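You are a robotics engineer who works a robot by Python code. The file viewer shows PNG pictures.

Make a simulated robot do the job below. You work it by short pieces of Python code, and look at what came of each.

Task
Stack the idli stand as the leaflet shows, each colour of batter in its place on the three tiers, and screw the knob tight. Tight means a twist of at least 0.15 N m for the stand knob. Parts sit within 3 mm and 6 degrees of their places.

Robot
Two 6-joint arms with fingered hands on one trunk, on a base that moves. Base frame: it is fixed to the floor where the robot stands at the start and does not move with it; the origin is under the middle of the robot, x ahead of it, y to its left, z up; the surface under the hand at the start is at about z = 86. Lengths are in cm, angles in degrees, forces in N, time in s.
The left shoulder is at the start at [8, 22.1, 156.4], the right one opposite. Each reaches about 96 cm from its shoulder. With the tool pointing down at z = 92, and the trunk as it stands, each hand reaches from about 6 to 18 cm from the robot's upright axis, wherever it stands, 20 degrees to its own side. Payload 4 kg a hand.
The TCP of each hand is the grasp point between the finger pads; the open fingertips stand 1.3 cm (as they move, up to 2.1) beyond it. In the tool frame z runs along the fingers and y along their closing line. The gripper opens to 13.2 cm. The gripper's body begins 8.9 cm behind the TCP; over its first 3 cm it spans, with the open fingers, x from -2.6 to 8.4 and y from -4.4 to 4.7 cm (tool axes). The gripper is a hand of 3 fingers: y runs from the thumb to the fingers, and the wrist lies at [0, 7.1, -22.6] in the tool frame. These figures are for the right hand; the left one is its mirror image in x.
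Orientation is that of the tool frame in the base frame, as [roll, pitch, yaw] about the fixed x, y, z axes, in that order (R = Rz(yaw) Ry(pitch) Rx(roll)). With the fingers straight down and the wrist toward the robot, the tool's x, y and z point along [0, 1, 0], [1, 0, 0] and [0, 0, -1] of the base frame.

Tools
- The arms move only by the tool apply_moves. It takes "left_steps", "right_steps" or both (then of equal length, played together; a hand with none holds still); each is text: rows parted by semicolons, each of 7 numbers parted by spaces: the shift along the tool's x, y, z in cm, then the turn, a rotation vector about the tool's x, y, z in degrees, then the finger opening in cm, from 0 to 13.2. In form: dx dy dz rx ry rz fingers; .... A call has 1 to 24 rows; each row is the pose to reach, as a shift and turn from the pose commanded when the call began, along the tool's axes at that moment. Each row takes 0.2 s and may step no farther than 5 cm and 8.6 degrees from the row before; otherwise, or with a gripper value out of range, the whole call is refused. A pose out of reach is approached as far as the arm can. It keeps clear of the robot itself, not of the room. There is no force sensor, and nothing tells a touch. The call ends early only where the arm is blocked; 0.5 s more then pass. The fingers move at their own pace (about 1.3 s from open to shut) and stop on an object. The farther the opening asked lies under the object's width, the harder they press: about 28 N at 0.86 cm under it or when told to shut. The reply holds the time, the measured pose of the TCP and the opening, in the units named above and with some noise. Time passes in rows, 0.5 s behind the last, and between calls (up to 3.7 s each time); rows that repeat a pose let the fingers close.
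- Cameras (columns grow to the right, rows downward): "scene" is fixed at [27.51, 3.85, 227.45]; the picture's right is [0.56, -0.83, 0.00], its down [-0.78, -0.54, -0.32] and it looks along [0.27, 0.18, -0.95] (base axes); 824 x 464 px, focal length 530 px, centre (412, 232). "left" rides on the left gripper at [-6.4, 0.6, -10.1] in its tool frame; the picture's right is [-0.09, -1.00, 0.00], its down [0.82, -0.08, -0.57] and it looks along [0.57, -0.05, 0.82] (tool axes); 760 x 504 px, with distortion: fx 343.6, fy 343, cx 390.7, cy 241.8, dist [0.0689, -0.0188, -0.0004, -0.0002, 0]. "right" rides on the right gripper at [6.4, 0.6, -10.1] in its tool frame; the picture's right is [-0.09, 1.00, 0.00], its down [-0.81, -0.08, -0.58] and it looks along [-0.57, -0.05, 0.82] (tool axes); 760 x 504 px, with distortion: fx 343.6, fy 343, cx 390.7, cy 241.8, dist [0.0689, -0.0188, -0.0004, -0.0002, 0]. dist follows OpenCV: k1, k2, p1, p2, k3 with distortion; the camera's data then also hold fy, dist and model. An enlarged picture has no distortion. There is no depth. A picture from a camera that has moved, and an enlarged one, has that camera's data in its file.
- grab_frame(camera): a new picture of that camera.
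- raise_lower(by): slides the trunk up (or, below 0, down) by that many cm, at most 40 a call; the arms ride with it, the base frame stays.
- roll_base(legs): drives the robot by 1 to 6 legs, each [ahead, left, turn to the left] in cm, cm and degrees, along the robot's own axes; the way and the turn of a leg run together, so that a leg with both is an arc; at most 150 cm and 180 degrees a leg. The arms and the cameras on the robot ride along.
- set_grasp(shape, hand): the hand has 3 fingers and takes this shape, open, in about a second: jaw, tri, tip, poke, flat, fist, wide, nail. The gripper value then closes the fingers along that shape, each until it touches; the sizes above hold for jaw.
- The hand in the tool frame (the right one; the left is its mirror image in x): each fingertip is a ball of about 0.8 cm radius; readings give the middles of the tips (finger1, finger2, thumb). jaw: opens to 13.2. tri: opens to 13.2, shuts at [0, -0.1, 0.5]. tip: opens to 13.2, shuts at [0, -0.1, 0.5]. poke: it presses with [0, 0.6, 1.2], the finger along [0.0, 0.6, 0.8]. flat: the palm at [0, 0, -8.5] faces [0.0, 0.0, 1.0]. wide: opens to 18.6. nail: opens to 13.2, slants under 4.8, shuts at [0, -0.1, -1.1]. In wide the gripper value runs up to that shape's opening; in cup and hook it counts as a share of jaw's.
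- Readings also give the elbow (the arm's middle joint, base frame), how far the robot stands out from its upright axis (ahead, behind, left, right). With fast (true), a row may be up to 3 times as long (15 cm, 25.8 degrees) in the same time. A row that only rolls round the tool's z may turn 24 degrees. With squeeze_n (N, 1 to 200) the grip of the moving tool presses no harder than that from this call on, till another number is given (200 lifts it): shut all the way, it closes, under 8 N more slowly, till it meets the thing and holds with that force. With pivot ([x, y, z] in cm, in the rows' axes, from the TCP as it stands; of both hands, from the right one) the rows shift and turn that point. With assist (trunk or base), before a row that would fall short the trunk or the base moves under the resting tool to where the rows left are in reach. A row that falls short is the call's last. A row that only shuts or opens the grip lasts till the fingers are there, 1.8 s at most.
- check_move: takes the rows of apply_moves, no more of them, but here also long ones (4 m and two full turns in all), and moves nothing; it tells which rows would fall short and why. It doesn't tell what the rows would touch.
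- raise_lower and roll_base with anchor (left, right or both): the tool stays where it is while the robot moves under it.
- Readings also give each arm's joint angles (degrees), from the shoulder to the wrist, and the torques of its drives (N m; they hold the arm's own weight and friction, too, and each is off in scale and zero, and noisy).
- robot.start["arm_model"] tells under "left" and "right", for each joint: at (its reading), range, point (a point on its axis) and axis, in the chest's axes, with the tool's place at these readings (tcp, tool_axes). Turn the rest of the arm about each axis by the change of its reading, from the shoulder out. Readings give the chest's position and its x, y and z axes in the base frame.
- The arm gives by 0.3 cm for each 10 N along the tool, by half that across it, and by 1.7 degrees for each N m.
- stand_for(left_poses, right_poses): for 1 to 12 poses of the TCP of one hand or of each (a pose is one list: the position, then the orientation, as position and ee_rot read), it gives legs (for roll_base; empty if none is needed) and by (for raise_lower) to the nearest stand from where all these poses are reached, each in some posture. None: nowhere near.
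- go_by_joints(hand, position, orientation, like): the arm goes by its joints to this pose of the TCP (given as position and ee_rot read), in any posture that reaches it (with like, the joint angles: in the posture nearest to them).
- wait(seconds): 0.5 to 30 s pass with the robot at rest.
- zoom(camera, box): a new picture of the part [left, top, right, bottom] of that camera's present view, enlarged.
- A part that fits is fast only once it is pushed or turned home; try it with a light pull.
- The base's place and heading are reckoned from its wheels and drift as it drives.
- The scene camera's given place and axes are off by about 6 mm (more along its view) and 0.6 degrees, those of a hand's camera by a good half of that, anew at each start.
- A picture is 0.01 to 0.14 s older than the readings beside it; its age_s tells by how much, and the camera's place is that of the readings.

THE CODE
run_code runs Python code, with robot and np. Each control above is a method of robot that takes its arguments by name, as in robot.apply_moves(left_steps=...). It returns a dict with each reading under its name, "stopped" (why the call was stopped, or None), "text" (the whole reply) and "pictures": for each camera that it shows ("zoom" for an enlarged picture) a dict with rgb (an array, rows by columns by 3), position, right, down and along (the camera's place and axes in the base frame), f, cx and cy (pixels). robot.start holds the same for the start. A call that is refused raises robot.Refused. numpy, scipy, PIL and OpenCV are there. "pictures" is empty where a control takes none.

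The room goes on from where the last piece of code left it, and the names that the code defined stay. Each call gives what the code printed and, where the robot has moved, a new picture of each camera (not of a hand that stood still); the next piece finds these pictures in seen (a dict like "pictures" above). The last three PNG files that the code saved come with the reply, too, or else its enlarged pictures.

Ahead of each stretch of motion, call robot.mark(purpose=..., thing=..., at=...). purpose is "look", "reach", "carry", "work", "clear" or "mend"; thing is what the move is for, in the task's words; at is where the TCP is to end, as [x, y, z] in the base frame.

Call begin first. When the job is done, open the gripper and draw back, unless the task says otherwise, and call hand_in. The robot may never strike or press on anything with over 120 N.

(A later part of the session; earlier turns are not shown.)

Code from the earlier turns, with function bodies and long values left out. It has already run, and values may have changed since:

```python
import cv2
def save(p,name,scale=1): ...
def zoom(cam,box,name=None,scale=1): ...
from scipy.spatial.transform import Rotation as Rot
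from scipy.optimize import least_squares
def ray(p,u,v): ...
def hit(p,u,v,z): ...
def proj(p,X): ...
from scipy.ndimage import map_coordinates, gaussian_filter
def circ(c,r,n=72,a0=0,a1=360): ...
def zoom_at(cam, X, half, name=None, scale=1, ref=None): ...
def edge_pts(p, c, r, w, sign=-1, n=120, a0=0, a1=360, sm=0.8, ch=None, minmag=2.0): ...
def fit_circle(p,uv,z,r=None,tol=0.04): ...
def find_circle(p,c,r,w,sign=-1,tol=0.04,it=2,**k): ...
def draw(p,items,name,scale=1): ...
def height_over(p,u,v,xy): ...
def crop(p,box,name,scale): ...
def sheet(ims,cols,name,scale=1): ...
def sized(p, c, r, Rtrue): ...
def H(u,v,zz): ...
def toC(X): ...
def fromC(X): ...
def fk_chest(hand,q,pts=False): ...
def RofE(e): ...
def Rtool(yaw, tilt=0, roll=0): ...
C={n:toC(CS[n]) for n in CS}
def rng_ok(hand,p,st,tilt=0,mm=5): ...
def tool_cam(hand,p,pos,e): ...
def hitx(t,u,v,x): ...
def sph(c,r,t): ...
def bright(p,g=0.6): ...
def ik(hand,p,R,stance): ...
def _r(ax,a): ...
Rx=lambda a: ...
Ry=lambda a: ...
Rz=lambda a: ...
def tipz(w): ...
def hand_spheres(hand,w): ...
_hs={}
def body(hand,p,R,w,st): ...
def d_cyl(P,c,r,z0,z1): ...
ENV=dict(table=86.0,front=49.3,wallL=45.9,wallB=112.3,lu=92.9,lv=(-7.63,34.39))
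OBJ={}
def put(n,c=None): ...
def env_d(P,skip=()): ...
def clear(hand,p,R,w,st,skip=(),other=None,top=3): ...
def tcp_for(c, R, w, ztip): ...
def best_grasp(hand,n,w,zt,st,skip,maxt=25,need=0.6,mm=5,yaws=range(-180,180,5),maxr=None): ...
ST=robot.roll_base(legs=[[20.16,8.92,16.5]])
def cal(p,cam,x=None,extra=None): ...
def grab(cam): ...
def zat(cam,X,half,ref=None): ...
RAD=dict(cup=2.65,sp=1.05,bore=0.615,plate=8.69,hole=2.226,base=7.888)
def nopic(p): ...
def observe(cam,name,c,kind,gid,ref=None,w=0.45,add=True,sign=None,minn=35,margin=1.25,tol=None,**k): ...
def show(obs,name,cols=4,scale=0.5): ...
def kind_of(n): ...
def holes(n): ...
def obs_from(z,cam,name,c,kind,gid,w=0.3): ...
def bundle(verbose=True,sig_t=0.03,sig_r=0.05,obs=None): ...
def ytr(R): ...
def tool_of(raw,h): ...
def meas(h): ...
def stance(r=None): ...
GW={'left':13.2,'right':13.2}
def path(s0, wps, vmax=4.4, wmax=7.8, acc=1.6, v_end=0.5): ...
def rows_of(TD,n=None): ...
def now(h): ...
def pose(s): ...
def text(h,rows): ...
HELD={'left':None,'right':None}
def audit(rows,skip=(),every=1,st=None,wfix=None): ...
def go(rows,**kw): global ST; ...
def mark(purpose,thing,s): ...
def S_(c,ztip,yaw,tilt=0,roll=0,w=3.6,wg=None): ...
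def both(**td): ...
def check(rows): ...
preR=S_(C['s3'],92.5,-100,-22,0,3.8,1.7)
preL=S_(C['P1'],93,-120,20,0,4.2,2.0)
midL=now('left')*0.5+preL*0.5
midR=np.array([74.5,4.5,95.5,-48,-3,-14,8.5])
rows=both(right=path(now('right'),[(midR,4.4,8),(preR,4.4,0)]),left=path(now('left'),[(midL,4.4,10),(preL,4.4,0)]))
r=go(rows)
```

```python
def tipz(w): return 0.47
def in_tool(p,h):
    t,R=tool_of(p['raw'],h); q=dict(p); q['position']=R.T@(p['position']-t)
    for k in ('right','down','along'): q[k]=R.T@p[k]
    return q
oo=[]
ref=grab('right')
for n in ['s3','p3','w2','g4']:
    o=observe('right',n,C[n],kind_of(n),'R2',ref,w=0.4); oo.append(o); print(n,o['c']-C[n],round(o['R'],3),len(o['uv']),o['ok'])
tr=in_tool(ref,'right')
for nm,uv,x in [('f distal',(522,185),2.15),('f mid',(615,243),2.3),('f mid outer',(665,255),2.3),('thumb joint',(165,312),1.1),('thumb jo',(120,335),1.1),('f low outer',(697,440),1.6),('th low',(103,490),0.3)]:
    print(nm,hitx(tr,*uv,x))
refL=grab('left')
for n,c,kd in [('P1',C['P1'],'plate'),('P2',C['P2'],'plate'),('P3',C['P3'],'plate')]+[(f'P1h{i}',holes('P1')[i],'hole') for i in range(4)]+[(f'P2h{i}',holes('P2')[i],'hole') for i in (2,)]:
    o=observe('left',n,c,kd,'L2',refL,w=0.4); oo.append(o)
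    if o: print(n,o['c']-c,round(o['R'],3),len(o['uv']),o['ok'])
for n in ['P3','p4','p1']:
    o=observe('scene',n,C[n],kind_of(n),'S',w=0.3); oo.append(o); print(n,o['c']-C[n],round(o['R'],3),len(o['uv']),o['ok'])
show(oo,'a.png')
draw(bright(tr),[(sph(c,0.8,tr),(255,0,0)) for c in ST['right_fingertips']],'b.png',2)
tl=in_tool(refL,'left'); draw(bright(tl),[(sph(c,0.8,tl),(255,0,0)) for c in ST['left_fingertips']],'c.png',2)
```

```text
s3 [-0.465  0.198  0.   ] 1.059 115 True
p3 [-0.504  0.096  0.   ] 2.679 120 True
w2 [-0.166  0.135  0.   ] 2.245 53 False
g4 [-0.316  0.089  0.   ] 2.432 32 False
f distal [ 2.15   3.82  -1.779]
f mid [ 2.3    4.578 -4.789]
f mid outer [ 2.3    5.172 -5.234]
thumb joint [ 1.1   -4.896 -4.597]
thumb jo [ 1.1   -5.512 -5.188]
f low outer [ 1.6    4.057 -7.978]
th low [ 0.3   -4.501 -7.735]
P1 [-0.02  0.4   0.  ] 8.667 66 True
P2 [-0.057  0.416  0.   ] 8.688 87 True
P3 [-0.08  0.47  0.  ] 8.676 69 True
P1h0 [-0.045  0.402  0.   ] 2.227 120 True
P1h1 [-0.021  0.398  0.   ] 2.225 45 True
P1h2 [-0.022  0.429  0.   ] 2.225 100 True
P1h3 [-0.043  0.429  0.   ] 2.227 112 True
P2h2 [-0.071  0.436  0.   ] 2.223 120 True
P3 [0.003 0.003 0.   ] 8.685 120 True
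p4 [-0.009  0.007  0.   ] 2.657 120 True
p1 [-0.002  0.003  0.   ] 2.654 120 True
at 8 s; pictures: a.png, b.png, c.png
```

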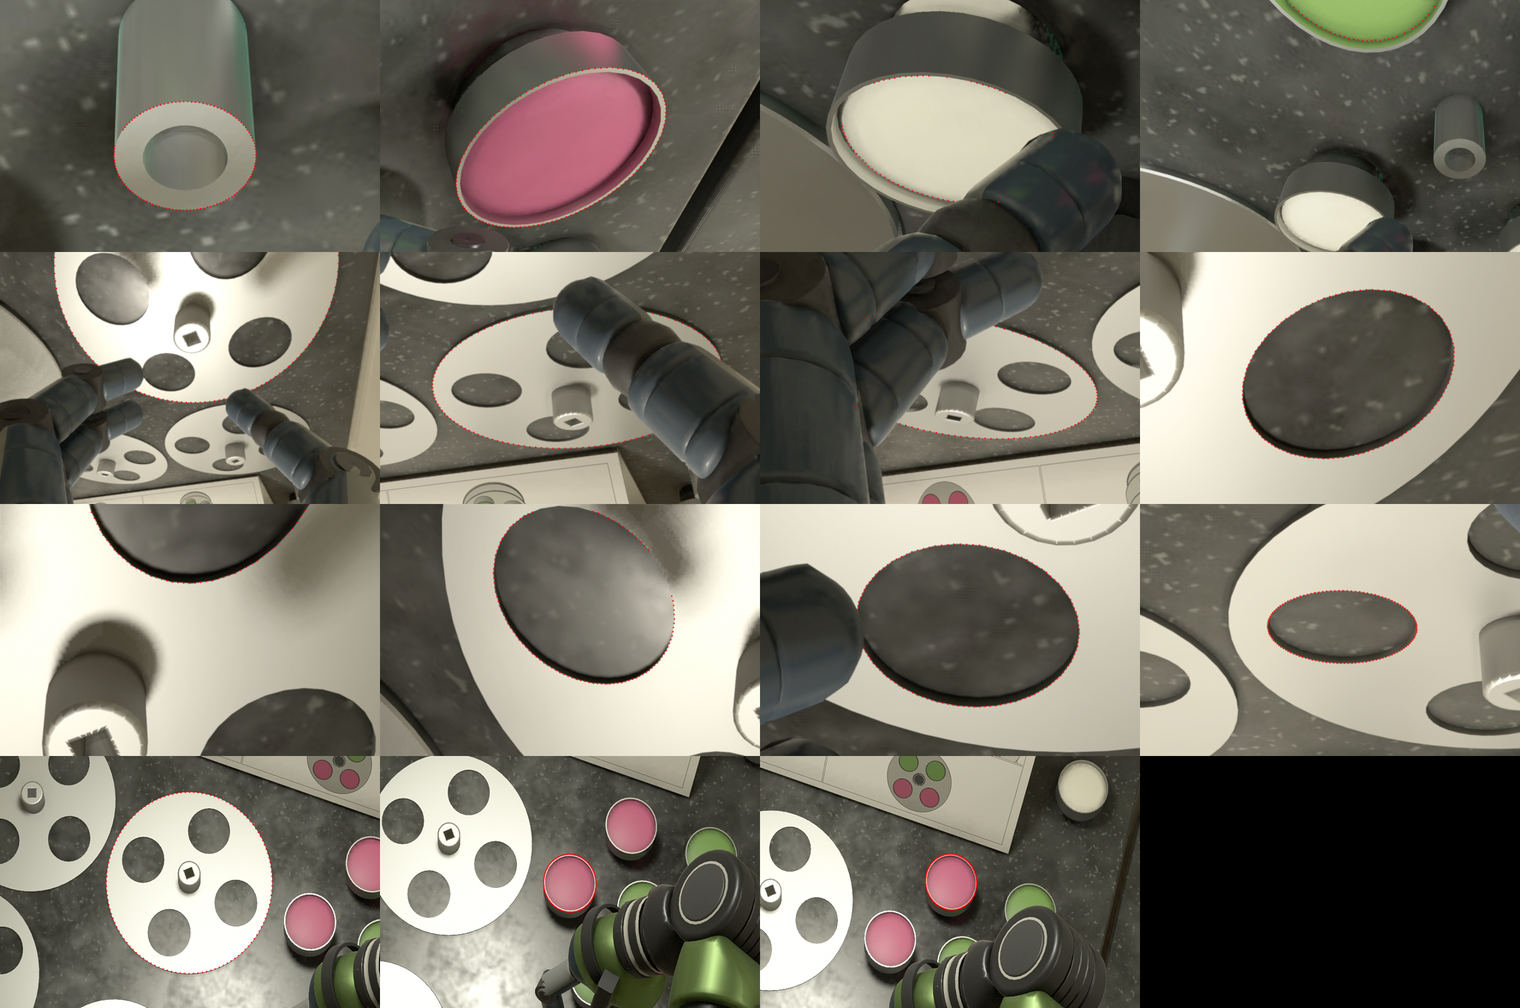

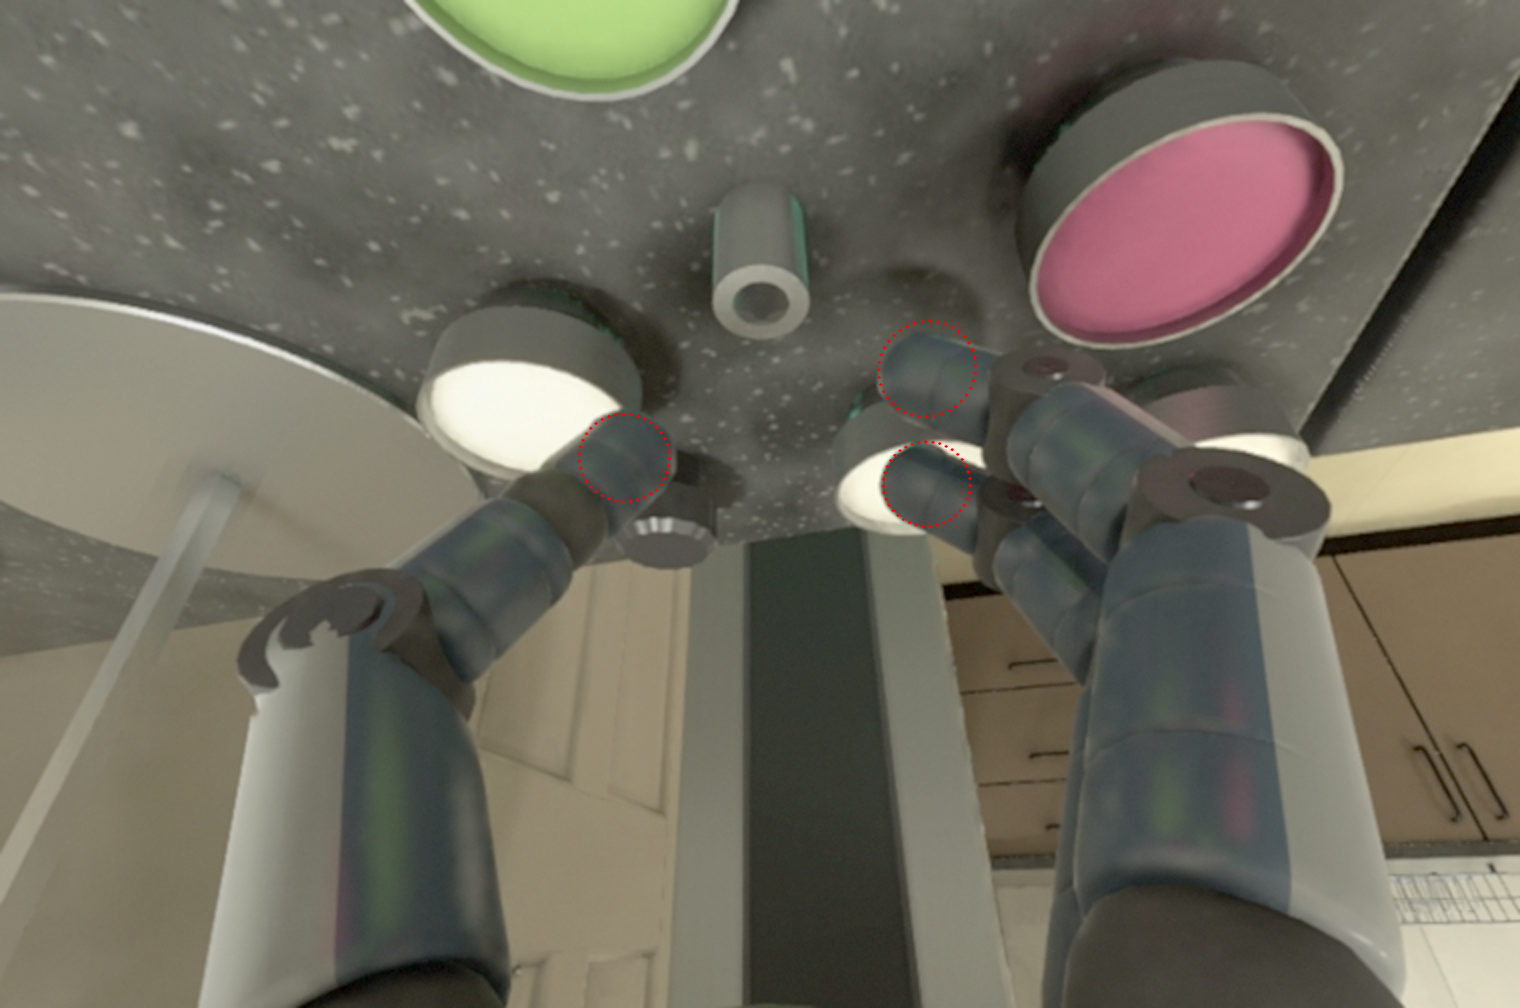

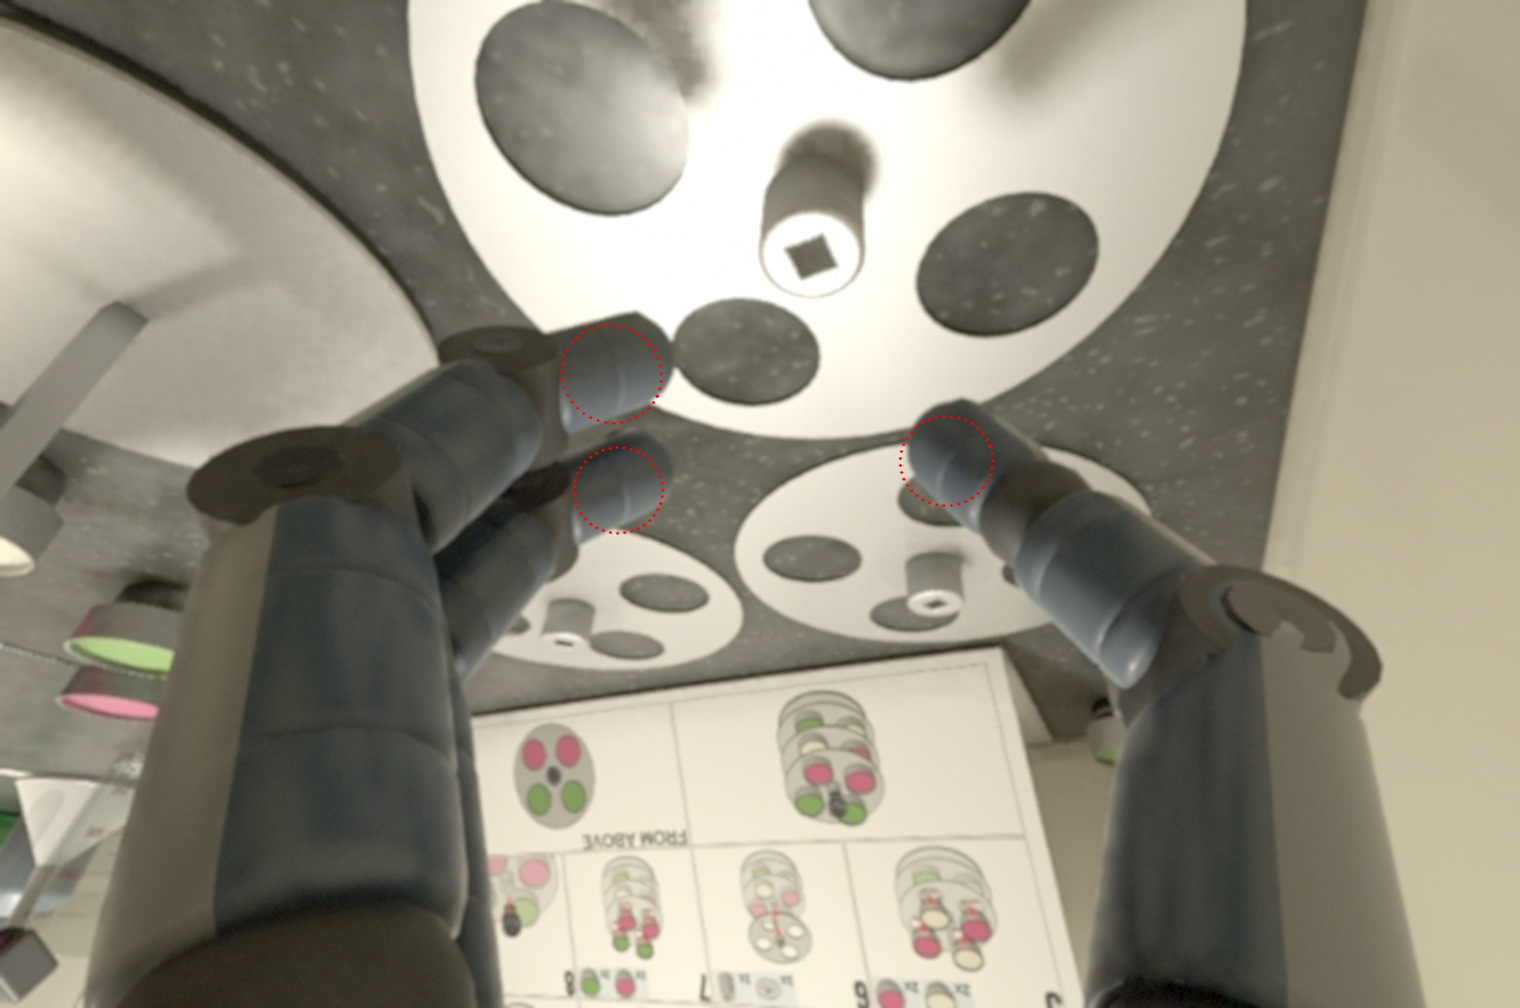

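```python
x,idx=bundle(2)
```

```text
scene [ 0.016  0.12  -0.04  -0.666  0.209 -0.389] +- [0.062 0.066 0.091 0.178 0.172 0.17 ]
left [ 0.189 -0.141 -0.13  -0.076  0.192 -0.154] +- [0.044 0.079 0.073 0.061 0.085 0.083]
right [ 0.35   0.05  -0.129  0.035  0.041 -0.534] +- [0.052 0.082 0.081 0.032 0.077 0.095]
ep0 [-0.194 -0.126  0.182] +- [0.057 0.092 0.066]
gL0 [ 0.028  0.033 -0.016 -0.011  0.024 -0.03 ] +- [0.042 0.045 0.047 0.027 0.027 0.024]
gL1 [-0.016 -0.021  0.002  0.014 -0.017  0.019] +- [0.044 0.042 0.041 0.027 0.027 0.023]
gL2 [-0.023  0.012  0.005 -0.01  -0.005  0.009] +- [0.043 0.041 0.042 0.029 0.03  0.023]
gR0 [-0.036 -0.015  0.004  0.011 -0.025  0.041] +- [0.048 0.048 0.048 0.027 0.027 0.025]
gR1 [ 0.034 -0.005 -0.043 -0.008  0.013 -0.019] +- [0.045 0.045 0.041 0.027 0.027 0.023]
gR2 [ 0.042 -0.011  0.028  0.005  0.008 -0.02 ] +- [0.045 0.047 0.044 0.03  0.029 0.024]
oP1 [64.437 35.619] +- [0.036 0.035]
aP1 [44.9] +- [0.099]
oP2 [82.614 33.588] +- [0.036 0.024]
aP2 [64.857] +- [0.1]
oP3 [80.375 15.402] +- [0.024 0.025]
aP3 [-5.116] +- [0.11]
obase [59.897 16.853] +- [1.019 0.633]
og1 [104.936  39.88 ] +- [0.06  0.053]
og2 [ 86.38  -10.953] +- [0.055 0.047]
og3 [79.423 -5.677] +- [0.046 0.039]
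og4 [72.145 -2.899] +- [0.042 0.036]
op1 [86.549 -2.385] +- [0.043 0.04 ]
op2 [ 76.517 -12.937] +- [0.057 0.045]
op3 [ 63.865 -11.675] +- [0.059 0.047]
op4 [79.444  2.111] +- [0.035 0.032]
os1 [97.686 40.227] +- [0.053 0.042]
os2 [106.427 -11.751] +- [0.067 0.069]
os3 [64.494 -3.441] +- [0.045 0.04 ]
ow1 [ 99.812 -13.197] +- [0.065 0.062]
ow2 [62.458  3.292] +- [0.039 0.041]
ow3 [56.372 -6.177] +- [0.052 0.051]
ow4 [ 54.167 -14.292] +- [0.065 0.058]
zcup [89.417] +- [0.117]
zsp [88.92] +- [0.118]
zplate [86.359] +- [0.118]
zbase [86.525] +- [4.364]
rcup [2.644] +- [0.004]
rsp [1.047] +- [0.002]
rbore [0.615] +- [0.5]
rplate [8.689] +- [0.01]
rhole [2.241] +- [0.003]
rbase [7.892] +- [0.244]
hr [5.295] +- [0.006]
bias [0.227 0.513 0.229] +- [0.048 0.065 0.107]
worst [(0.33, 'P1h3', 'L2'), (0.36, 'P2', 'L2'), (0.37, 'p4', 'L0'), (0.4, 'P2h2', 'L2'), (0.41, 'P3', 'L2'), (0.48, 'w4', 'S')]
at 8 s; pictures: none, as the robot has not moved
```

```python
ENV['table']=86.17
def hand_spheres(hand,w):
    yt=w/2+0.8; S=[]; lab=[]
    for x,sg,rb,ym in [(1.2,1,1.05,np.interp(yt,[0.8,2.7,7.4],[4.3,4.6,5.1])),(-1.2,1,1.05,np.interp(yt,[0.8,2.7,7.4],[4.3,4.6,5.1])),(0,-1,1.2,np.interp(yt,[0.8,2.7,7.4],[4.6,4.9,5.4]))]:
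        yd=np.interp(yt,[0.8,2.7,7.4],[2.6,3.8,6.3])
        P=np.array([[x,sg*yt,0.47,0.8],[x,sg*yd,-1.8,0.92],[x,sg*ym,-4.7,rb],[x,sg*3.1,-9,rb]])
        for i in range(3):
            for t in np.linspace(0,1,4,endpoint=False): S.append(P[i]*(1-t)+P[i+1]*t); lab.append('tip' if i==0 else 'finger')
    for y in (-1.9,-0.9,0,0.9,1.9):
        for z in (-11.2,-10.6): S.append([0,y,z,2.8 if z<-11 else 2.2]); lab.append('palm')
    for y in (-3,3):
        for x in (-1.1,1.1): S.append([x,y,-10,1.55]); lab.append('palm')
    S.append([7,0.6,-10.6,1.8]); lab.append('cam')
    for t in np.linspace(0,1,5): S.append(np.array([7,0.8,-11.5,1.0])*(1-t)+np.array([2.5,1,-15,1.2])*t); lab.append('cam')
    for t in np.linspace(0,1,7): S.append(np.array([0,0,-14,3.1])*(1-t)+np.array([0,7.07,-22.56,4.2])*t); lab.append('flange')
    S.append([0,7.07,-22.56,5.6]); lab.append('wrist')
    S=np.array(S,float)
    if hand=='left': S[:,0]*=-1
    return S,lab
_hs.clear()
def err(h):
    p,R=meas(h); return np.r_[p,ytr(R),GW[h]]-now(h)
def G_(c,ztip,yaw,tilt=0,roll=0,w=3.6,yo=0.12):
    R=Rtool(yaw,tilt,roll); return np.r_[np.array([c[0],c[1],ztip])-R@np.array([0,yo,0.47]),yaw,tilt,roll,w]
def hold(s,w,n=1):
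    s=np.array(s,float).copy(); s[6]=w; return np.tile(s,(n,1))
e=err('right'); print(e)
g=G_(C['s3'],ENV['table']+1.5,-100,-22,0,3.8)-e
a=g.copy(); a[2]+=3.2
rows={'right':rows_of(path(now('right'),[(a,2.0,1.5),(g,1.5,0)]))}
audit(rows,skip=('s3',))
rows['right']=np.vstack([rows['right'],hold(g,3.8),hold(g,0)])
mark('reach','first spacer',g)
r=go(rows,squeeze_n=14)
```

```text
[-0.091 -0.129  0.004 -0.046 -0.036  0.151  0.   ]
right 4 rows; joint margin (np.float64(22.1), 0, array([ -5.,   7.,   0.,  78.,  44., -93., 113.])) max step 3.0 
    [(0.25, 'table', 'tip', 3), (1.06, 'w2', 'tip', 3), (1.21, 'p3', 'finger', 3), (3.22, 'g4', 'finger', 3), (3.24, 'w3', 'tip', 2)]
right t 10.8 at [64.713 -3.383 88.068] [-100.     -21.963    0.169] err [-0.066 -0.158 -0.033] [ 0.292 -0.052 -0.165] grip 1.37 [[1.23, 1.64, 0.5], [-1.14, 1.37, 0.37], [-0.04, -1.07, 0.29]] chest 156.46
at 11 s; pictures: scene, right
```

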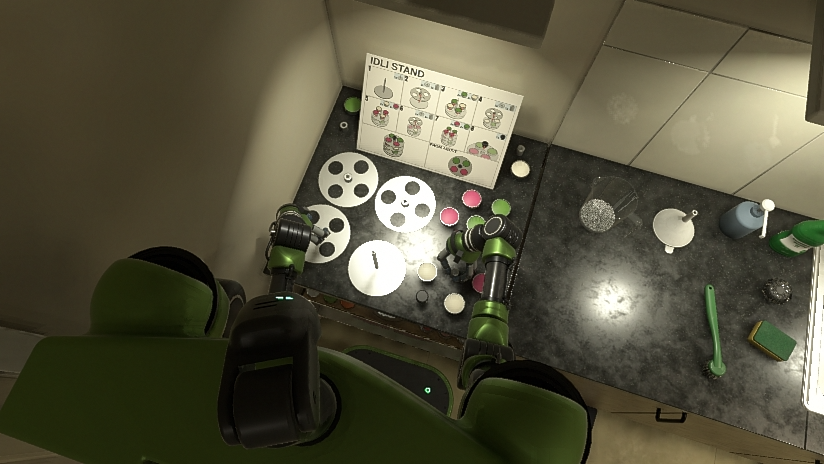

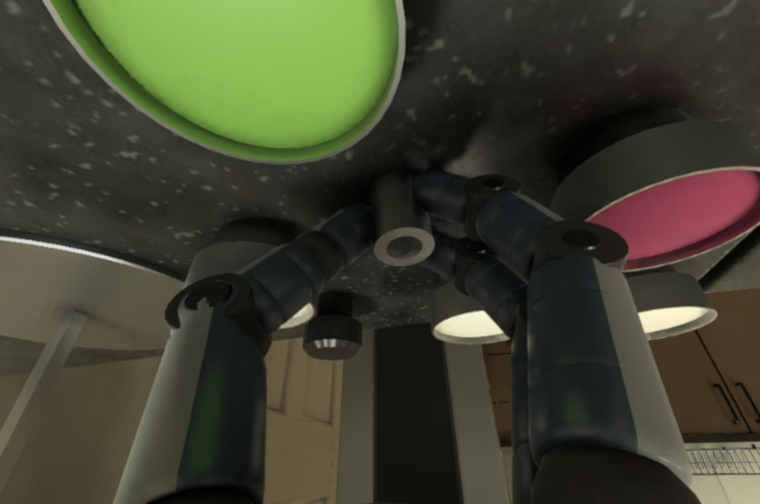

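```python
ref=grab('right'); z=zat('right',C['s3']-[0,0,1],62,ref); c=C['s3']
draw(bright(z,0.5),[(proj(z,circ(c,1.045,40)),(255,0,0)),(proj(z,circ(c-[0,0,2.7],1.045,40)),(0,255,0))],'a.png',2)
z2=zat('scene',C['s3'],39); c=C['s3']; im=draw(bright(z2,0.6),[(proj(z2,circ(c,1.045,20)),(255,0,0))],None); save(im[100:364,260:560],'b.png',4)
print(ST['text'])
```

```text
t: 10.8
left_position: [51.29, 52.17, 93.73]
left_ee_rot: [-180.0, -19.8, -13.7]
left_grip_width: 4.19
left_shape: jaw
left_fingertips: [[-1.18, 2.9, 0.47], [1.2, 2.9, 0.48], [-0.07, -2.98, 0.38]]
left_joint angles: [10.8, -19.0, 0.0, 107.5, -23.8, -50.2, -115.2]
left_joint torques: [-0.25, 1.64, -0.4, 7.59, -0.16, 0.52, 0.05]
left_elbow: [12.13, 31.31, 119.97]
right_position: [62.84, 15.12, 88.03]
right_ee_rot: [-179.9, 22.0, 6.6]
right_grip_width: 1.37
right_shape: jaw
right_fingertips: [[1.23, 1.64, 0.5], [-1.14, 1.37, 0.37], [-0.04, -1.07, 0.29]]
right_joint angles: [-5.1, 9.7, 0.0, 67.7, 44.3, -86.9, 107.1]
right_joint torques: [-1.19, 12.83, -0.32, 8.29, 0.53, -0.35, 0.31]
right_elbow: [41.85, -3.2, 120.01]
right joints allow a turn about the tool's z of: [60.0, -70.0]
trunk travel left (down, up): [-81.7, 2.3]
robot x, y, heading: [18.41, 11.83, 16.8]
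stands out: [56.3, 29.0, 36.2, 29.8]
chest position: [18.59, 11.81, 156.46]
chest axes: [[0.9567, 0.2912, -0.0016], [-0.2912, 0.9567, -0.0002], [0.0014, 0.0007, 1.0]]
at 11 s; pictures: a.png, b.png
```

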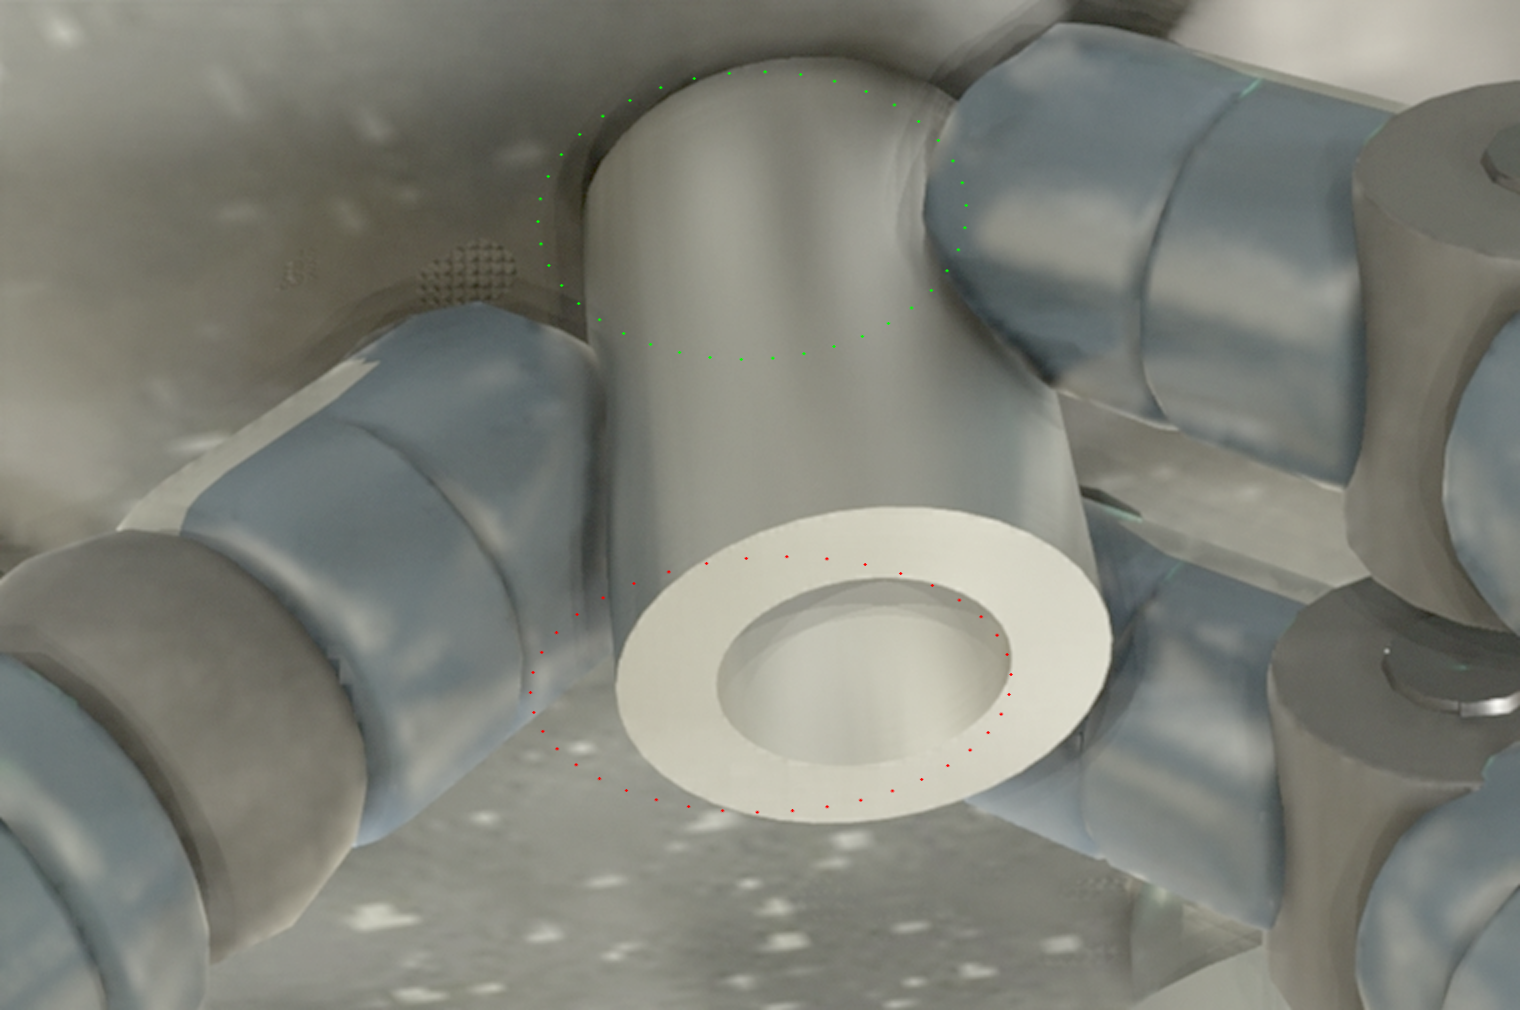

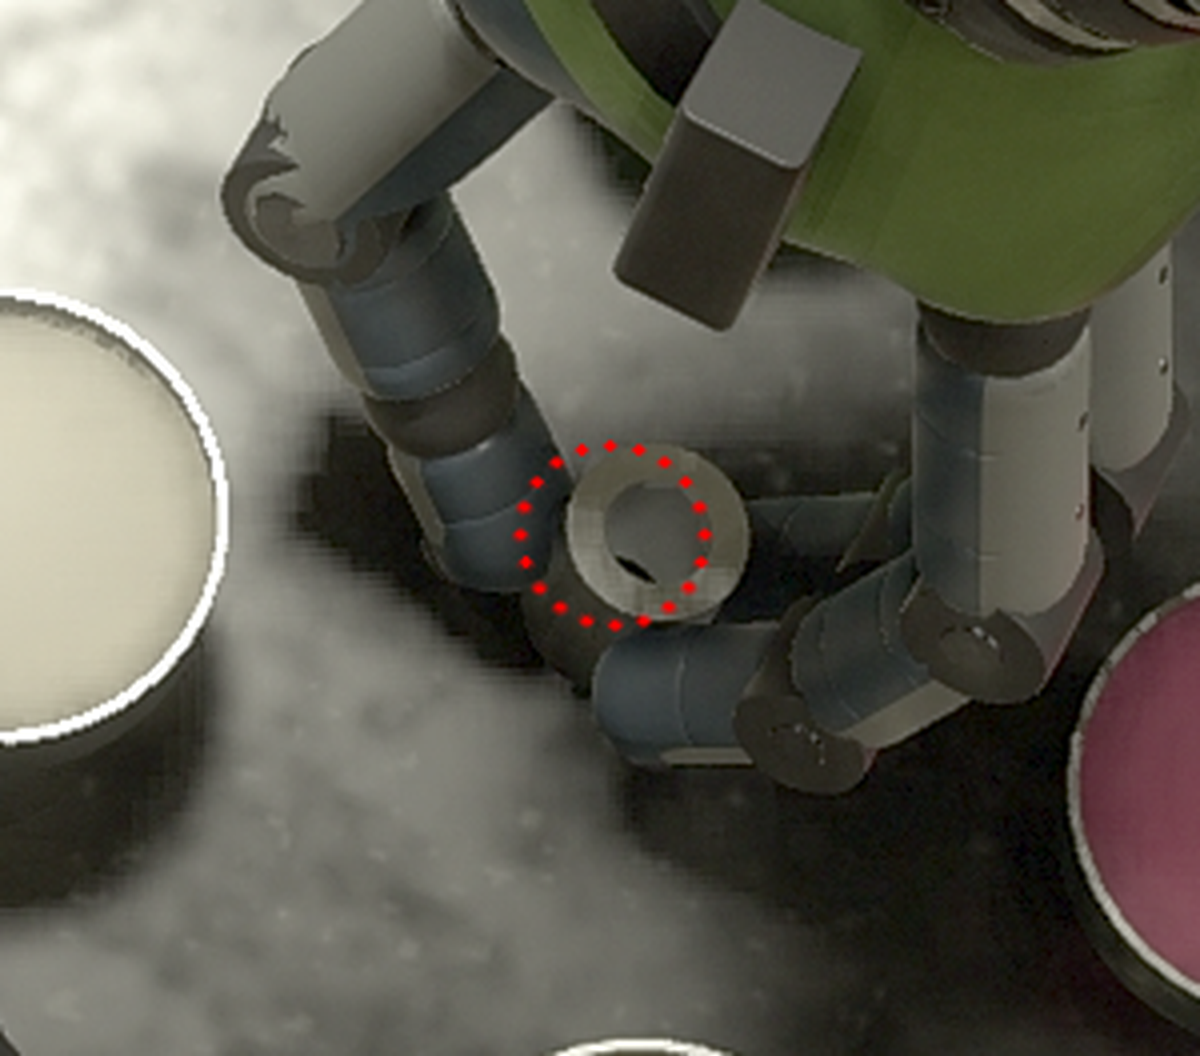

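```python
def track(views,model,x0,scale,ranges=(14,7,4,3),prior=None,minmag=0.35,sm=1.3,ret=False):
    # model(x,view) -> list of (points (n,3) along a curve, sign, weight); sign: +1 brighter toward the curve's left normal, 0 any
    x=np.array(x0,float); G=[gaussian_filter(v['rgb'].astype(float).mean(2),sm) for v in views]
    for rg in ranges:
        M=[]
        for v,g in zip(views,G):
            Hh,Ww=g.shape; mv=[]
            for P,sg,wt in model(x,v):
                uv=proj(v,P); t=np.gradient(uv,axis=0); t/=np.linalg.norm(t,axis=1)[:,None]+1e-9; n=np.c_[t[:,1],-t[:,0]]
                s=np.arange(-rg-1,rg+1.01,0.5); Q=uv[:,None,:]+s[None,:,None]*n[:,None,:]
                val=np.mean([map_coordinates(g,[Q[...,1]+k*t[:,1:2],Q[...,0]+k*t[:,0:1]],order=1,mode='nearest') for k in (-2,0,2)],0)
                d=np.gradient(val,axis=1)*2; d=np.abs(d) if sg==0 else d*sg
                i=np.clip(d.argmax(1),1,len(s)-2); r=np.arange(len(P)); den=d[r,i-1]-2*d[r,i]+d[r,i+1]
                off=np.where(den<0,0.5*(d[r,i-1]-d[r,i+1])/np.where(den==0,1,den),0); so=s[i]+0.5*np.clip(off,-1,1)
                ok=(d[r,i]>minmag)&(np.abs(s[i])<=rg)&(uv.min(1)>4)&(uv[:,0]<Ww-5)&(uv[:,1]<Hh-5)
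                mv.append((uv+so[:,None]*n,n,ok,wt))
            M.append(mv)
        def f(y):
            out=[]
            for v,mv in zip(views,M):
                for (P,sg,wt),(q,n,ok,_) in zip(model(y,v),mv): out.append((((proj(v,P)-q)*n).sum(1)*wt)[ok])
            if prior is not None: out.append((y-np.array(x0))/np.array(prior))
            return np.concatenate(out)
        s=least_squares(f,x,x_scale=scale,loss='cauchy',f_scale=max(0.7,rg/6)); x=s.x
    res=f(x); 
    try: sd=np.sqrt(np.diag(np.linalg.inv(s.jac.T@s.jac)))
    except: sd=None
    return x,dict(M=M,rms=float(np.median(np.abs(res))*1.48),n=len(res),sd=sd)
def overlay(views,model,x,info,name,g=0.6,scale=1.5,cols=2):
    ims=[]
    for v,mv in zip(views,info['M']):
        it=[(q[ok],(0,255,0)) for q,n,ok,_ in mv]+[(proj(v,P),(255,0,0)) for P,_,_ in model(x,v)]
        ims.append(cv2.resize(draw(bright(v,g),it,None,scale),(int(760*scale),int(504*scale))))
    sheet(ims,min(cols,len(ims)),name)
def Rax(a,b): return Rot.from_rotvec(np.radians([a,b,0])).as_matrix()
def ring(c,Rm,r,a0=0,a1=360,n=60,dz=0):
    a=np.radians(np.linspace(a0,a1,n)); return np.array(c)+np.c_[r*np.cos(a),r*np.sin(a),np.full(n,dz)]@Rm.T
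def cam_az(v,c,Rm):
    d=Rm.T@(v['position']-c); return np.degrees(np.arctan2(d[1],d[0])),np.hypot(d[0],d[1])
def side(v,c,Rm,r,z0,z1,sgn,n=20):
    az,L=cam_az(v,c,Rm); a=np.radians(az)+sgn*np.arccos(min(r/L,1))
    return np.array(c)+np.c_[np.full(n,r*np.cos(a)),np.full(n,r*np.sin(a)),np.linspace(z0,z1,n)]@Rm.T
SPH=2.7
def m_spacer(x,v):
    c=x[:3]; Rm=Rax(x[3],x[4]); az,_=cam_az(v,c,Rm)
    out=[(ring(c,Rm,RAD['sp'],n=70),0,1),(ring(c,Rm,0.62,n=40),0,0.5)]
    if v['cam']!='scene': out+=[(ring(c,Rm,RAD['sp'],az-75,az+40,25,dz=-x[5]),0,1),(side(v,c,Rm,RAD['sp'],-2.5,-0.2,-1),0,0.7),(side(v,c,Rm,RAD['sp'],-1.0,-0.2,1,8),0,0.7)]
    return out
x0=[C['s3'][0]-0.05,C['s3'][1]-0.42,C['s3'][2]+0.05,5,-5,2.7]
x,info=track([z,z2],m_spacer,x0,[.1,.1,.1,2,2,.1],ranges=(25,14,7,4,3),prior=[9,9,9,99,99,0.3]); print(x,info['rms'],info['n'],info['sd'])
overlay([z,z2],m_spacer,x,info,'a.png',scale=1.2)
x1,info1=track([z],m_spacer,x,[.1,.1,.1,2,2,.1],ranges=(4,3),prior=[9,9,9,99,99,0.3]); print(x1,info1['rms'],info1['sd'])
```

```text
[64.669 -3.9   89.018  5.178  6.007  2.855] 0.3871589243191241 254 [0.008 0.003 0.006 0.143 0.136 0.01 ]
[64.762 -3.912 89.079  5.187  5.48   2.791] 0.163231802350859 [0.016 0.003 0.011 0.1   0.152 0.013]
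at 11 s; pictures: a.png
```

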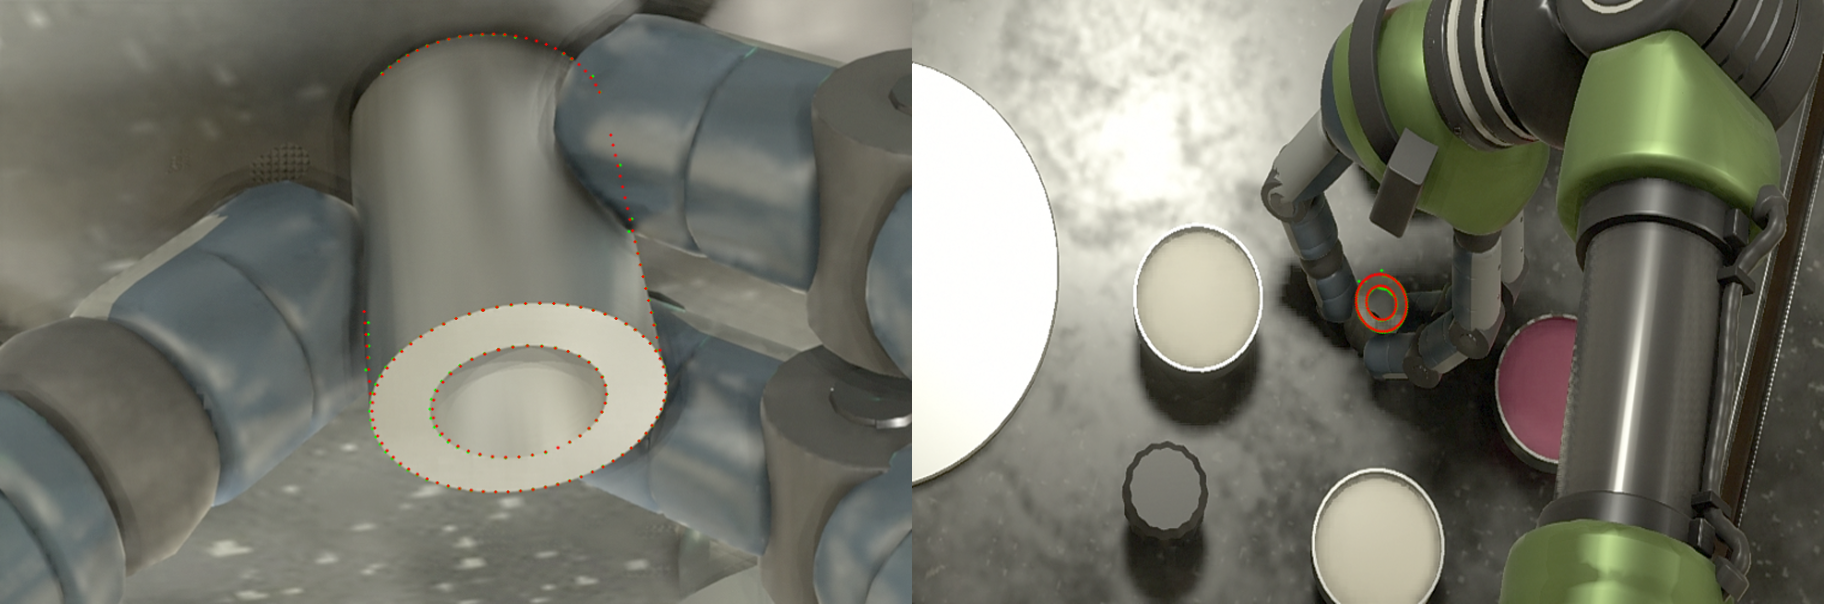

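```python
SPH=2.8
p,R=meas('right'); Rm=Rax(x[3],x[4]); SPT=(R.T@(np.array([64.70,-3.905,89.04])-p),R.T@Rm[:,2]); print('spacer top and axis in tool',SPT)
zz=zat('scene',p+R@[0,0,-9],39)
S,lab=hand_spheres('right',1.4)
it=[(proj(zz,[p+R@[x_,y_,z_] for x_ in (-2.8,) for y_ in np.linspace(-4.6,4.6,24)]),col) for z_,col in [(-8.5,(255,0,0)),(-11,(0,255,255)),(-13.8,(0,0,255))]]
it.append((proj(zz,[p+R@[x_,0,-13.8] for x_ in np.arange(-8,0,0.5)]),(255,255,0)))
draw(bright(zz,0.6),it,'a.png',2)
zl=cal(zoom('left',[0,380,190,504]),'left'); draw(bright(zl,0.6),[(proj(zl,[p+R@[x_,0.6,-10.1] for x_ in np.arange(-8,8.1,0.5)]),(255,0,0))],'b.png',1.5)
pl,Rl=meas('left'); zz2=zat('scene',pl+Rl@[0,0,-9],39); save(bright(zz2),'c.png',1.6)
```

```text
spacer top and axis in tool (array([-0.291,  0.514, -0.932]), array([-0.26 ,  0.068, -0.963]))
at 11 s; pictures: a.png, b.png, c.png
```

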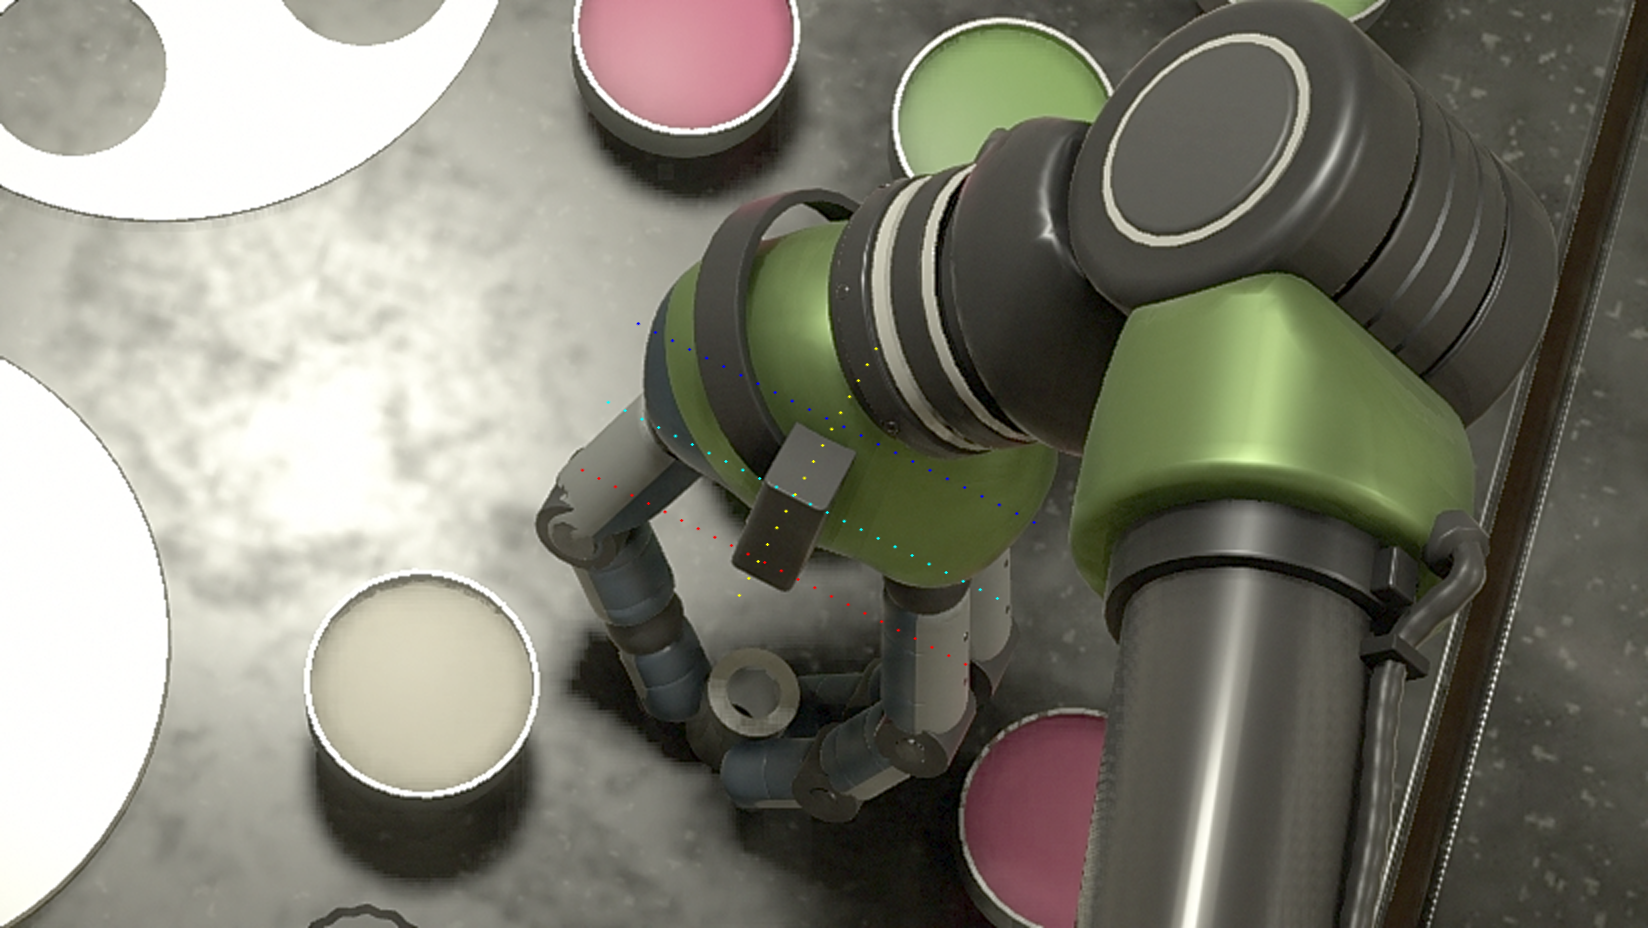

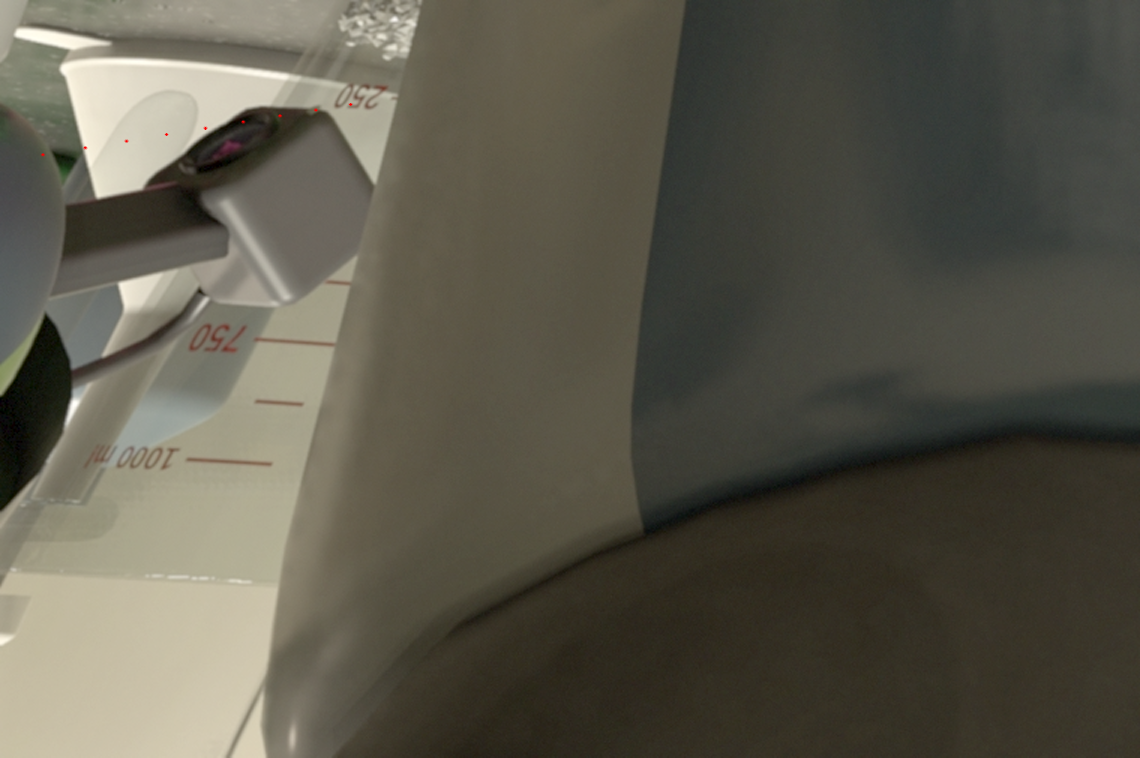

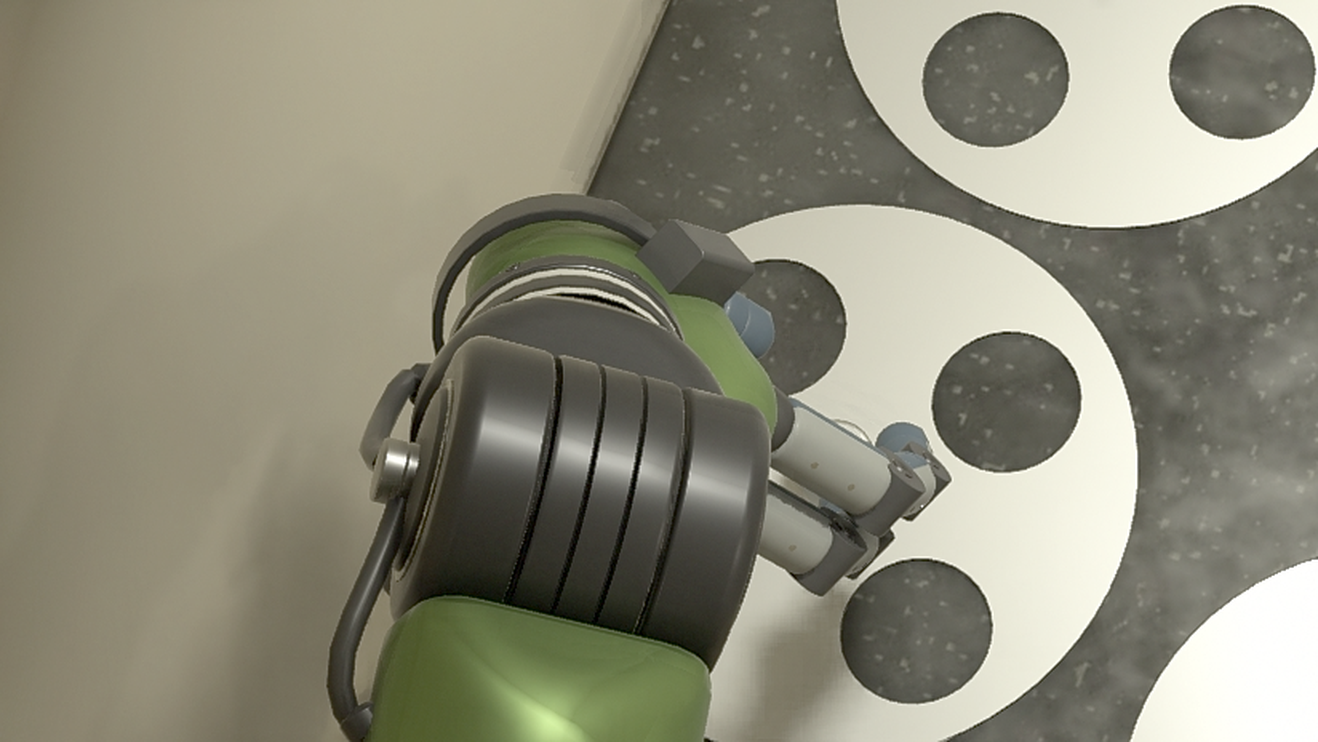

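```python
def upright(axis_tool,yaw):
    # tool angles [yaw,tilt,roll] that stand the held part's axis upright
    f=lambda a:(Rtool(yaw,a[0],a[1])@axis_tool)[:2]
    return np.r_[yaw,least_squares(f,[0.,0.]).x]
def place_state(pt_tool,axis_tool,X,yaw,w):
    a=upright(axis_tool,yaw); return np.r_[np.array(X)-Rtool(*a)@pt_tool,a,w]
put('base',[59.87,16.84,86.65]); OBJ.pop('s3')
TIPZ=103.1
HELD['right']=np.array([[*(SPT[0]-SPT[1]*d),1.1] for d in (0.9,1.9)])
hov=place_state(SPT[0],SPT[1],[*C['base'][:2],TIPZ+2.0+SPH],-100,0)-np.r_[-0.07,-0.14,0,0,0,0,0]; print(hov)
a=now('right'); a[2]+=6
b=hov.copy(); b[:3]+=[1.3,-6,0.3]
rows={'right':rows_of(path(now('right'),[(a,3.0,3),(b,4.4,5),(hov,3,0)]))}
audit(rows,wfix=1.4); check(rows)
mark('carry','first spacer',hov)
r=go(rows)
```

```text
[  60.047   17.415  106.892 -100.     -15.098   -4.023    0.   ]
right 10 rows; joint margin (np.float64(19.5), 5, array([-23.,   6.,   0., 101.,  39., -95., 137.])) max step 7.0 
    [(1.3, 'table', 'held', 0), (1.81, 'w2', 'tip', 0), (1.85, 'rod', 'held', 9), (2.28, 'p3', 'finger', 0), (3.45, 'g4', 'tip', 0)]
every row is in reach
right fingertips at the last pose, as now bent (base frame): [[53.8, 31.9, 106.1], [51.4, 31.9, 106.8], [52.3, 34.5, 106.4]]
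right t 13.4 at [ 59.824  17.101 106.662] [-100.129  -15.311   -4.09 ] err [-0.223 -0.315 -0.23 ] [-0.027  0.22  -0.112] grip 1.17 [[1.23, 1.64, 0.5], [-1.2, 1.29, 0.4], [-0.01, -1.13, 0.43]] chest 156.45
at 13 s; pictures: scene, right
```

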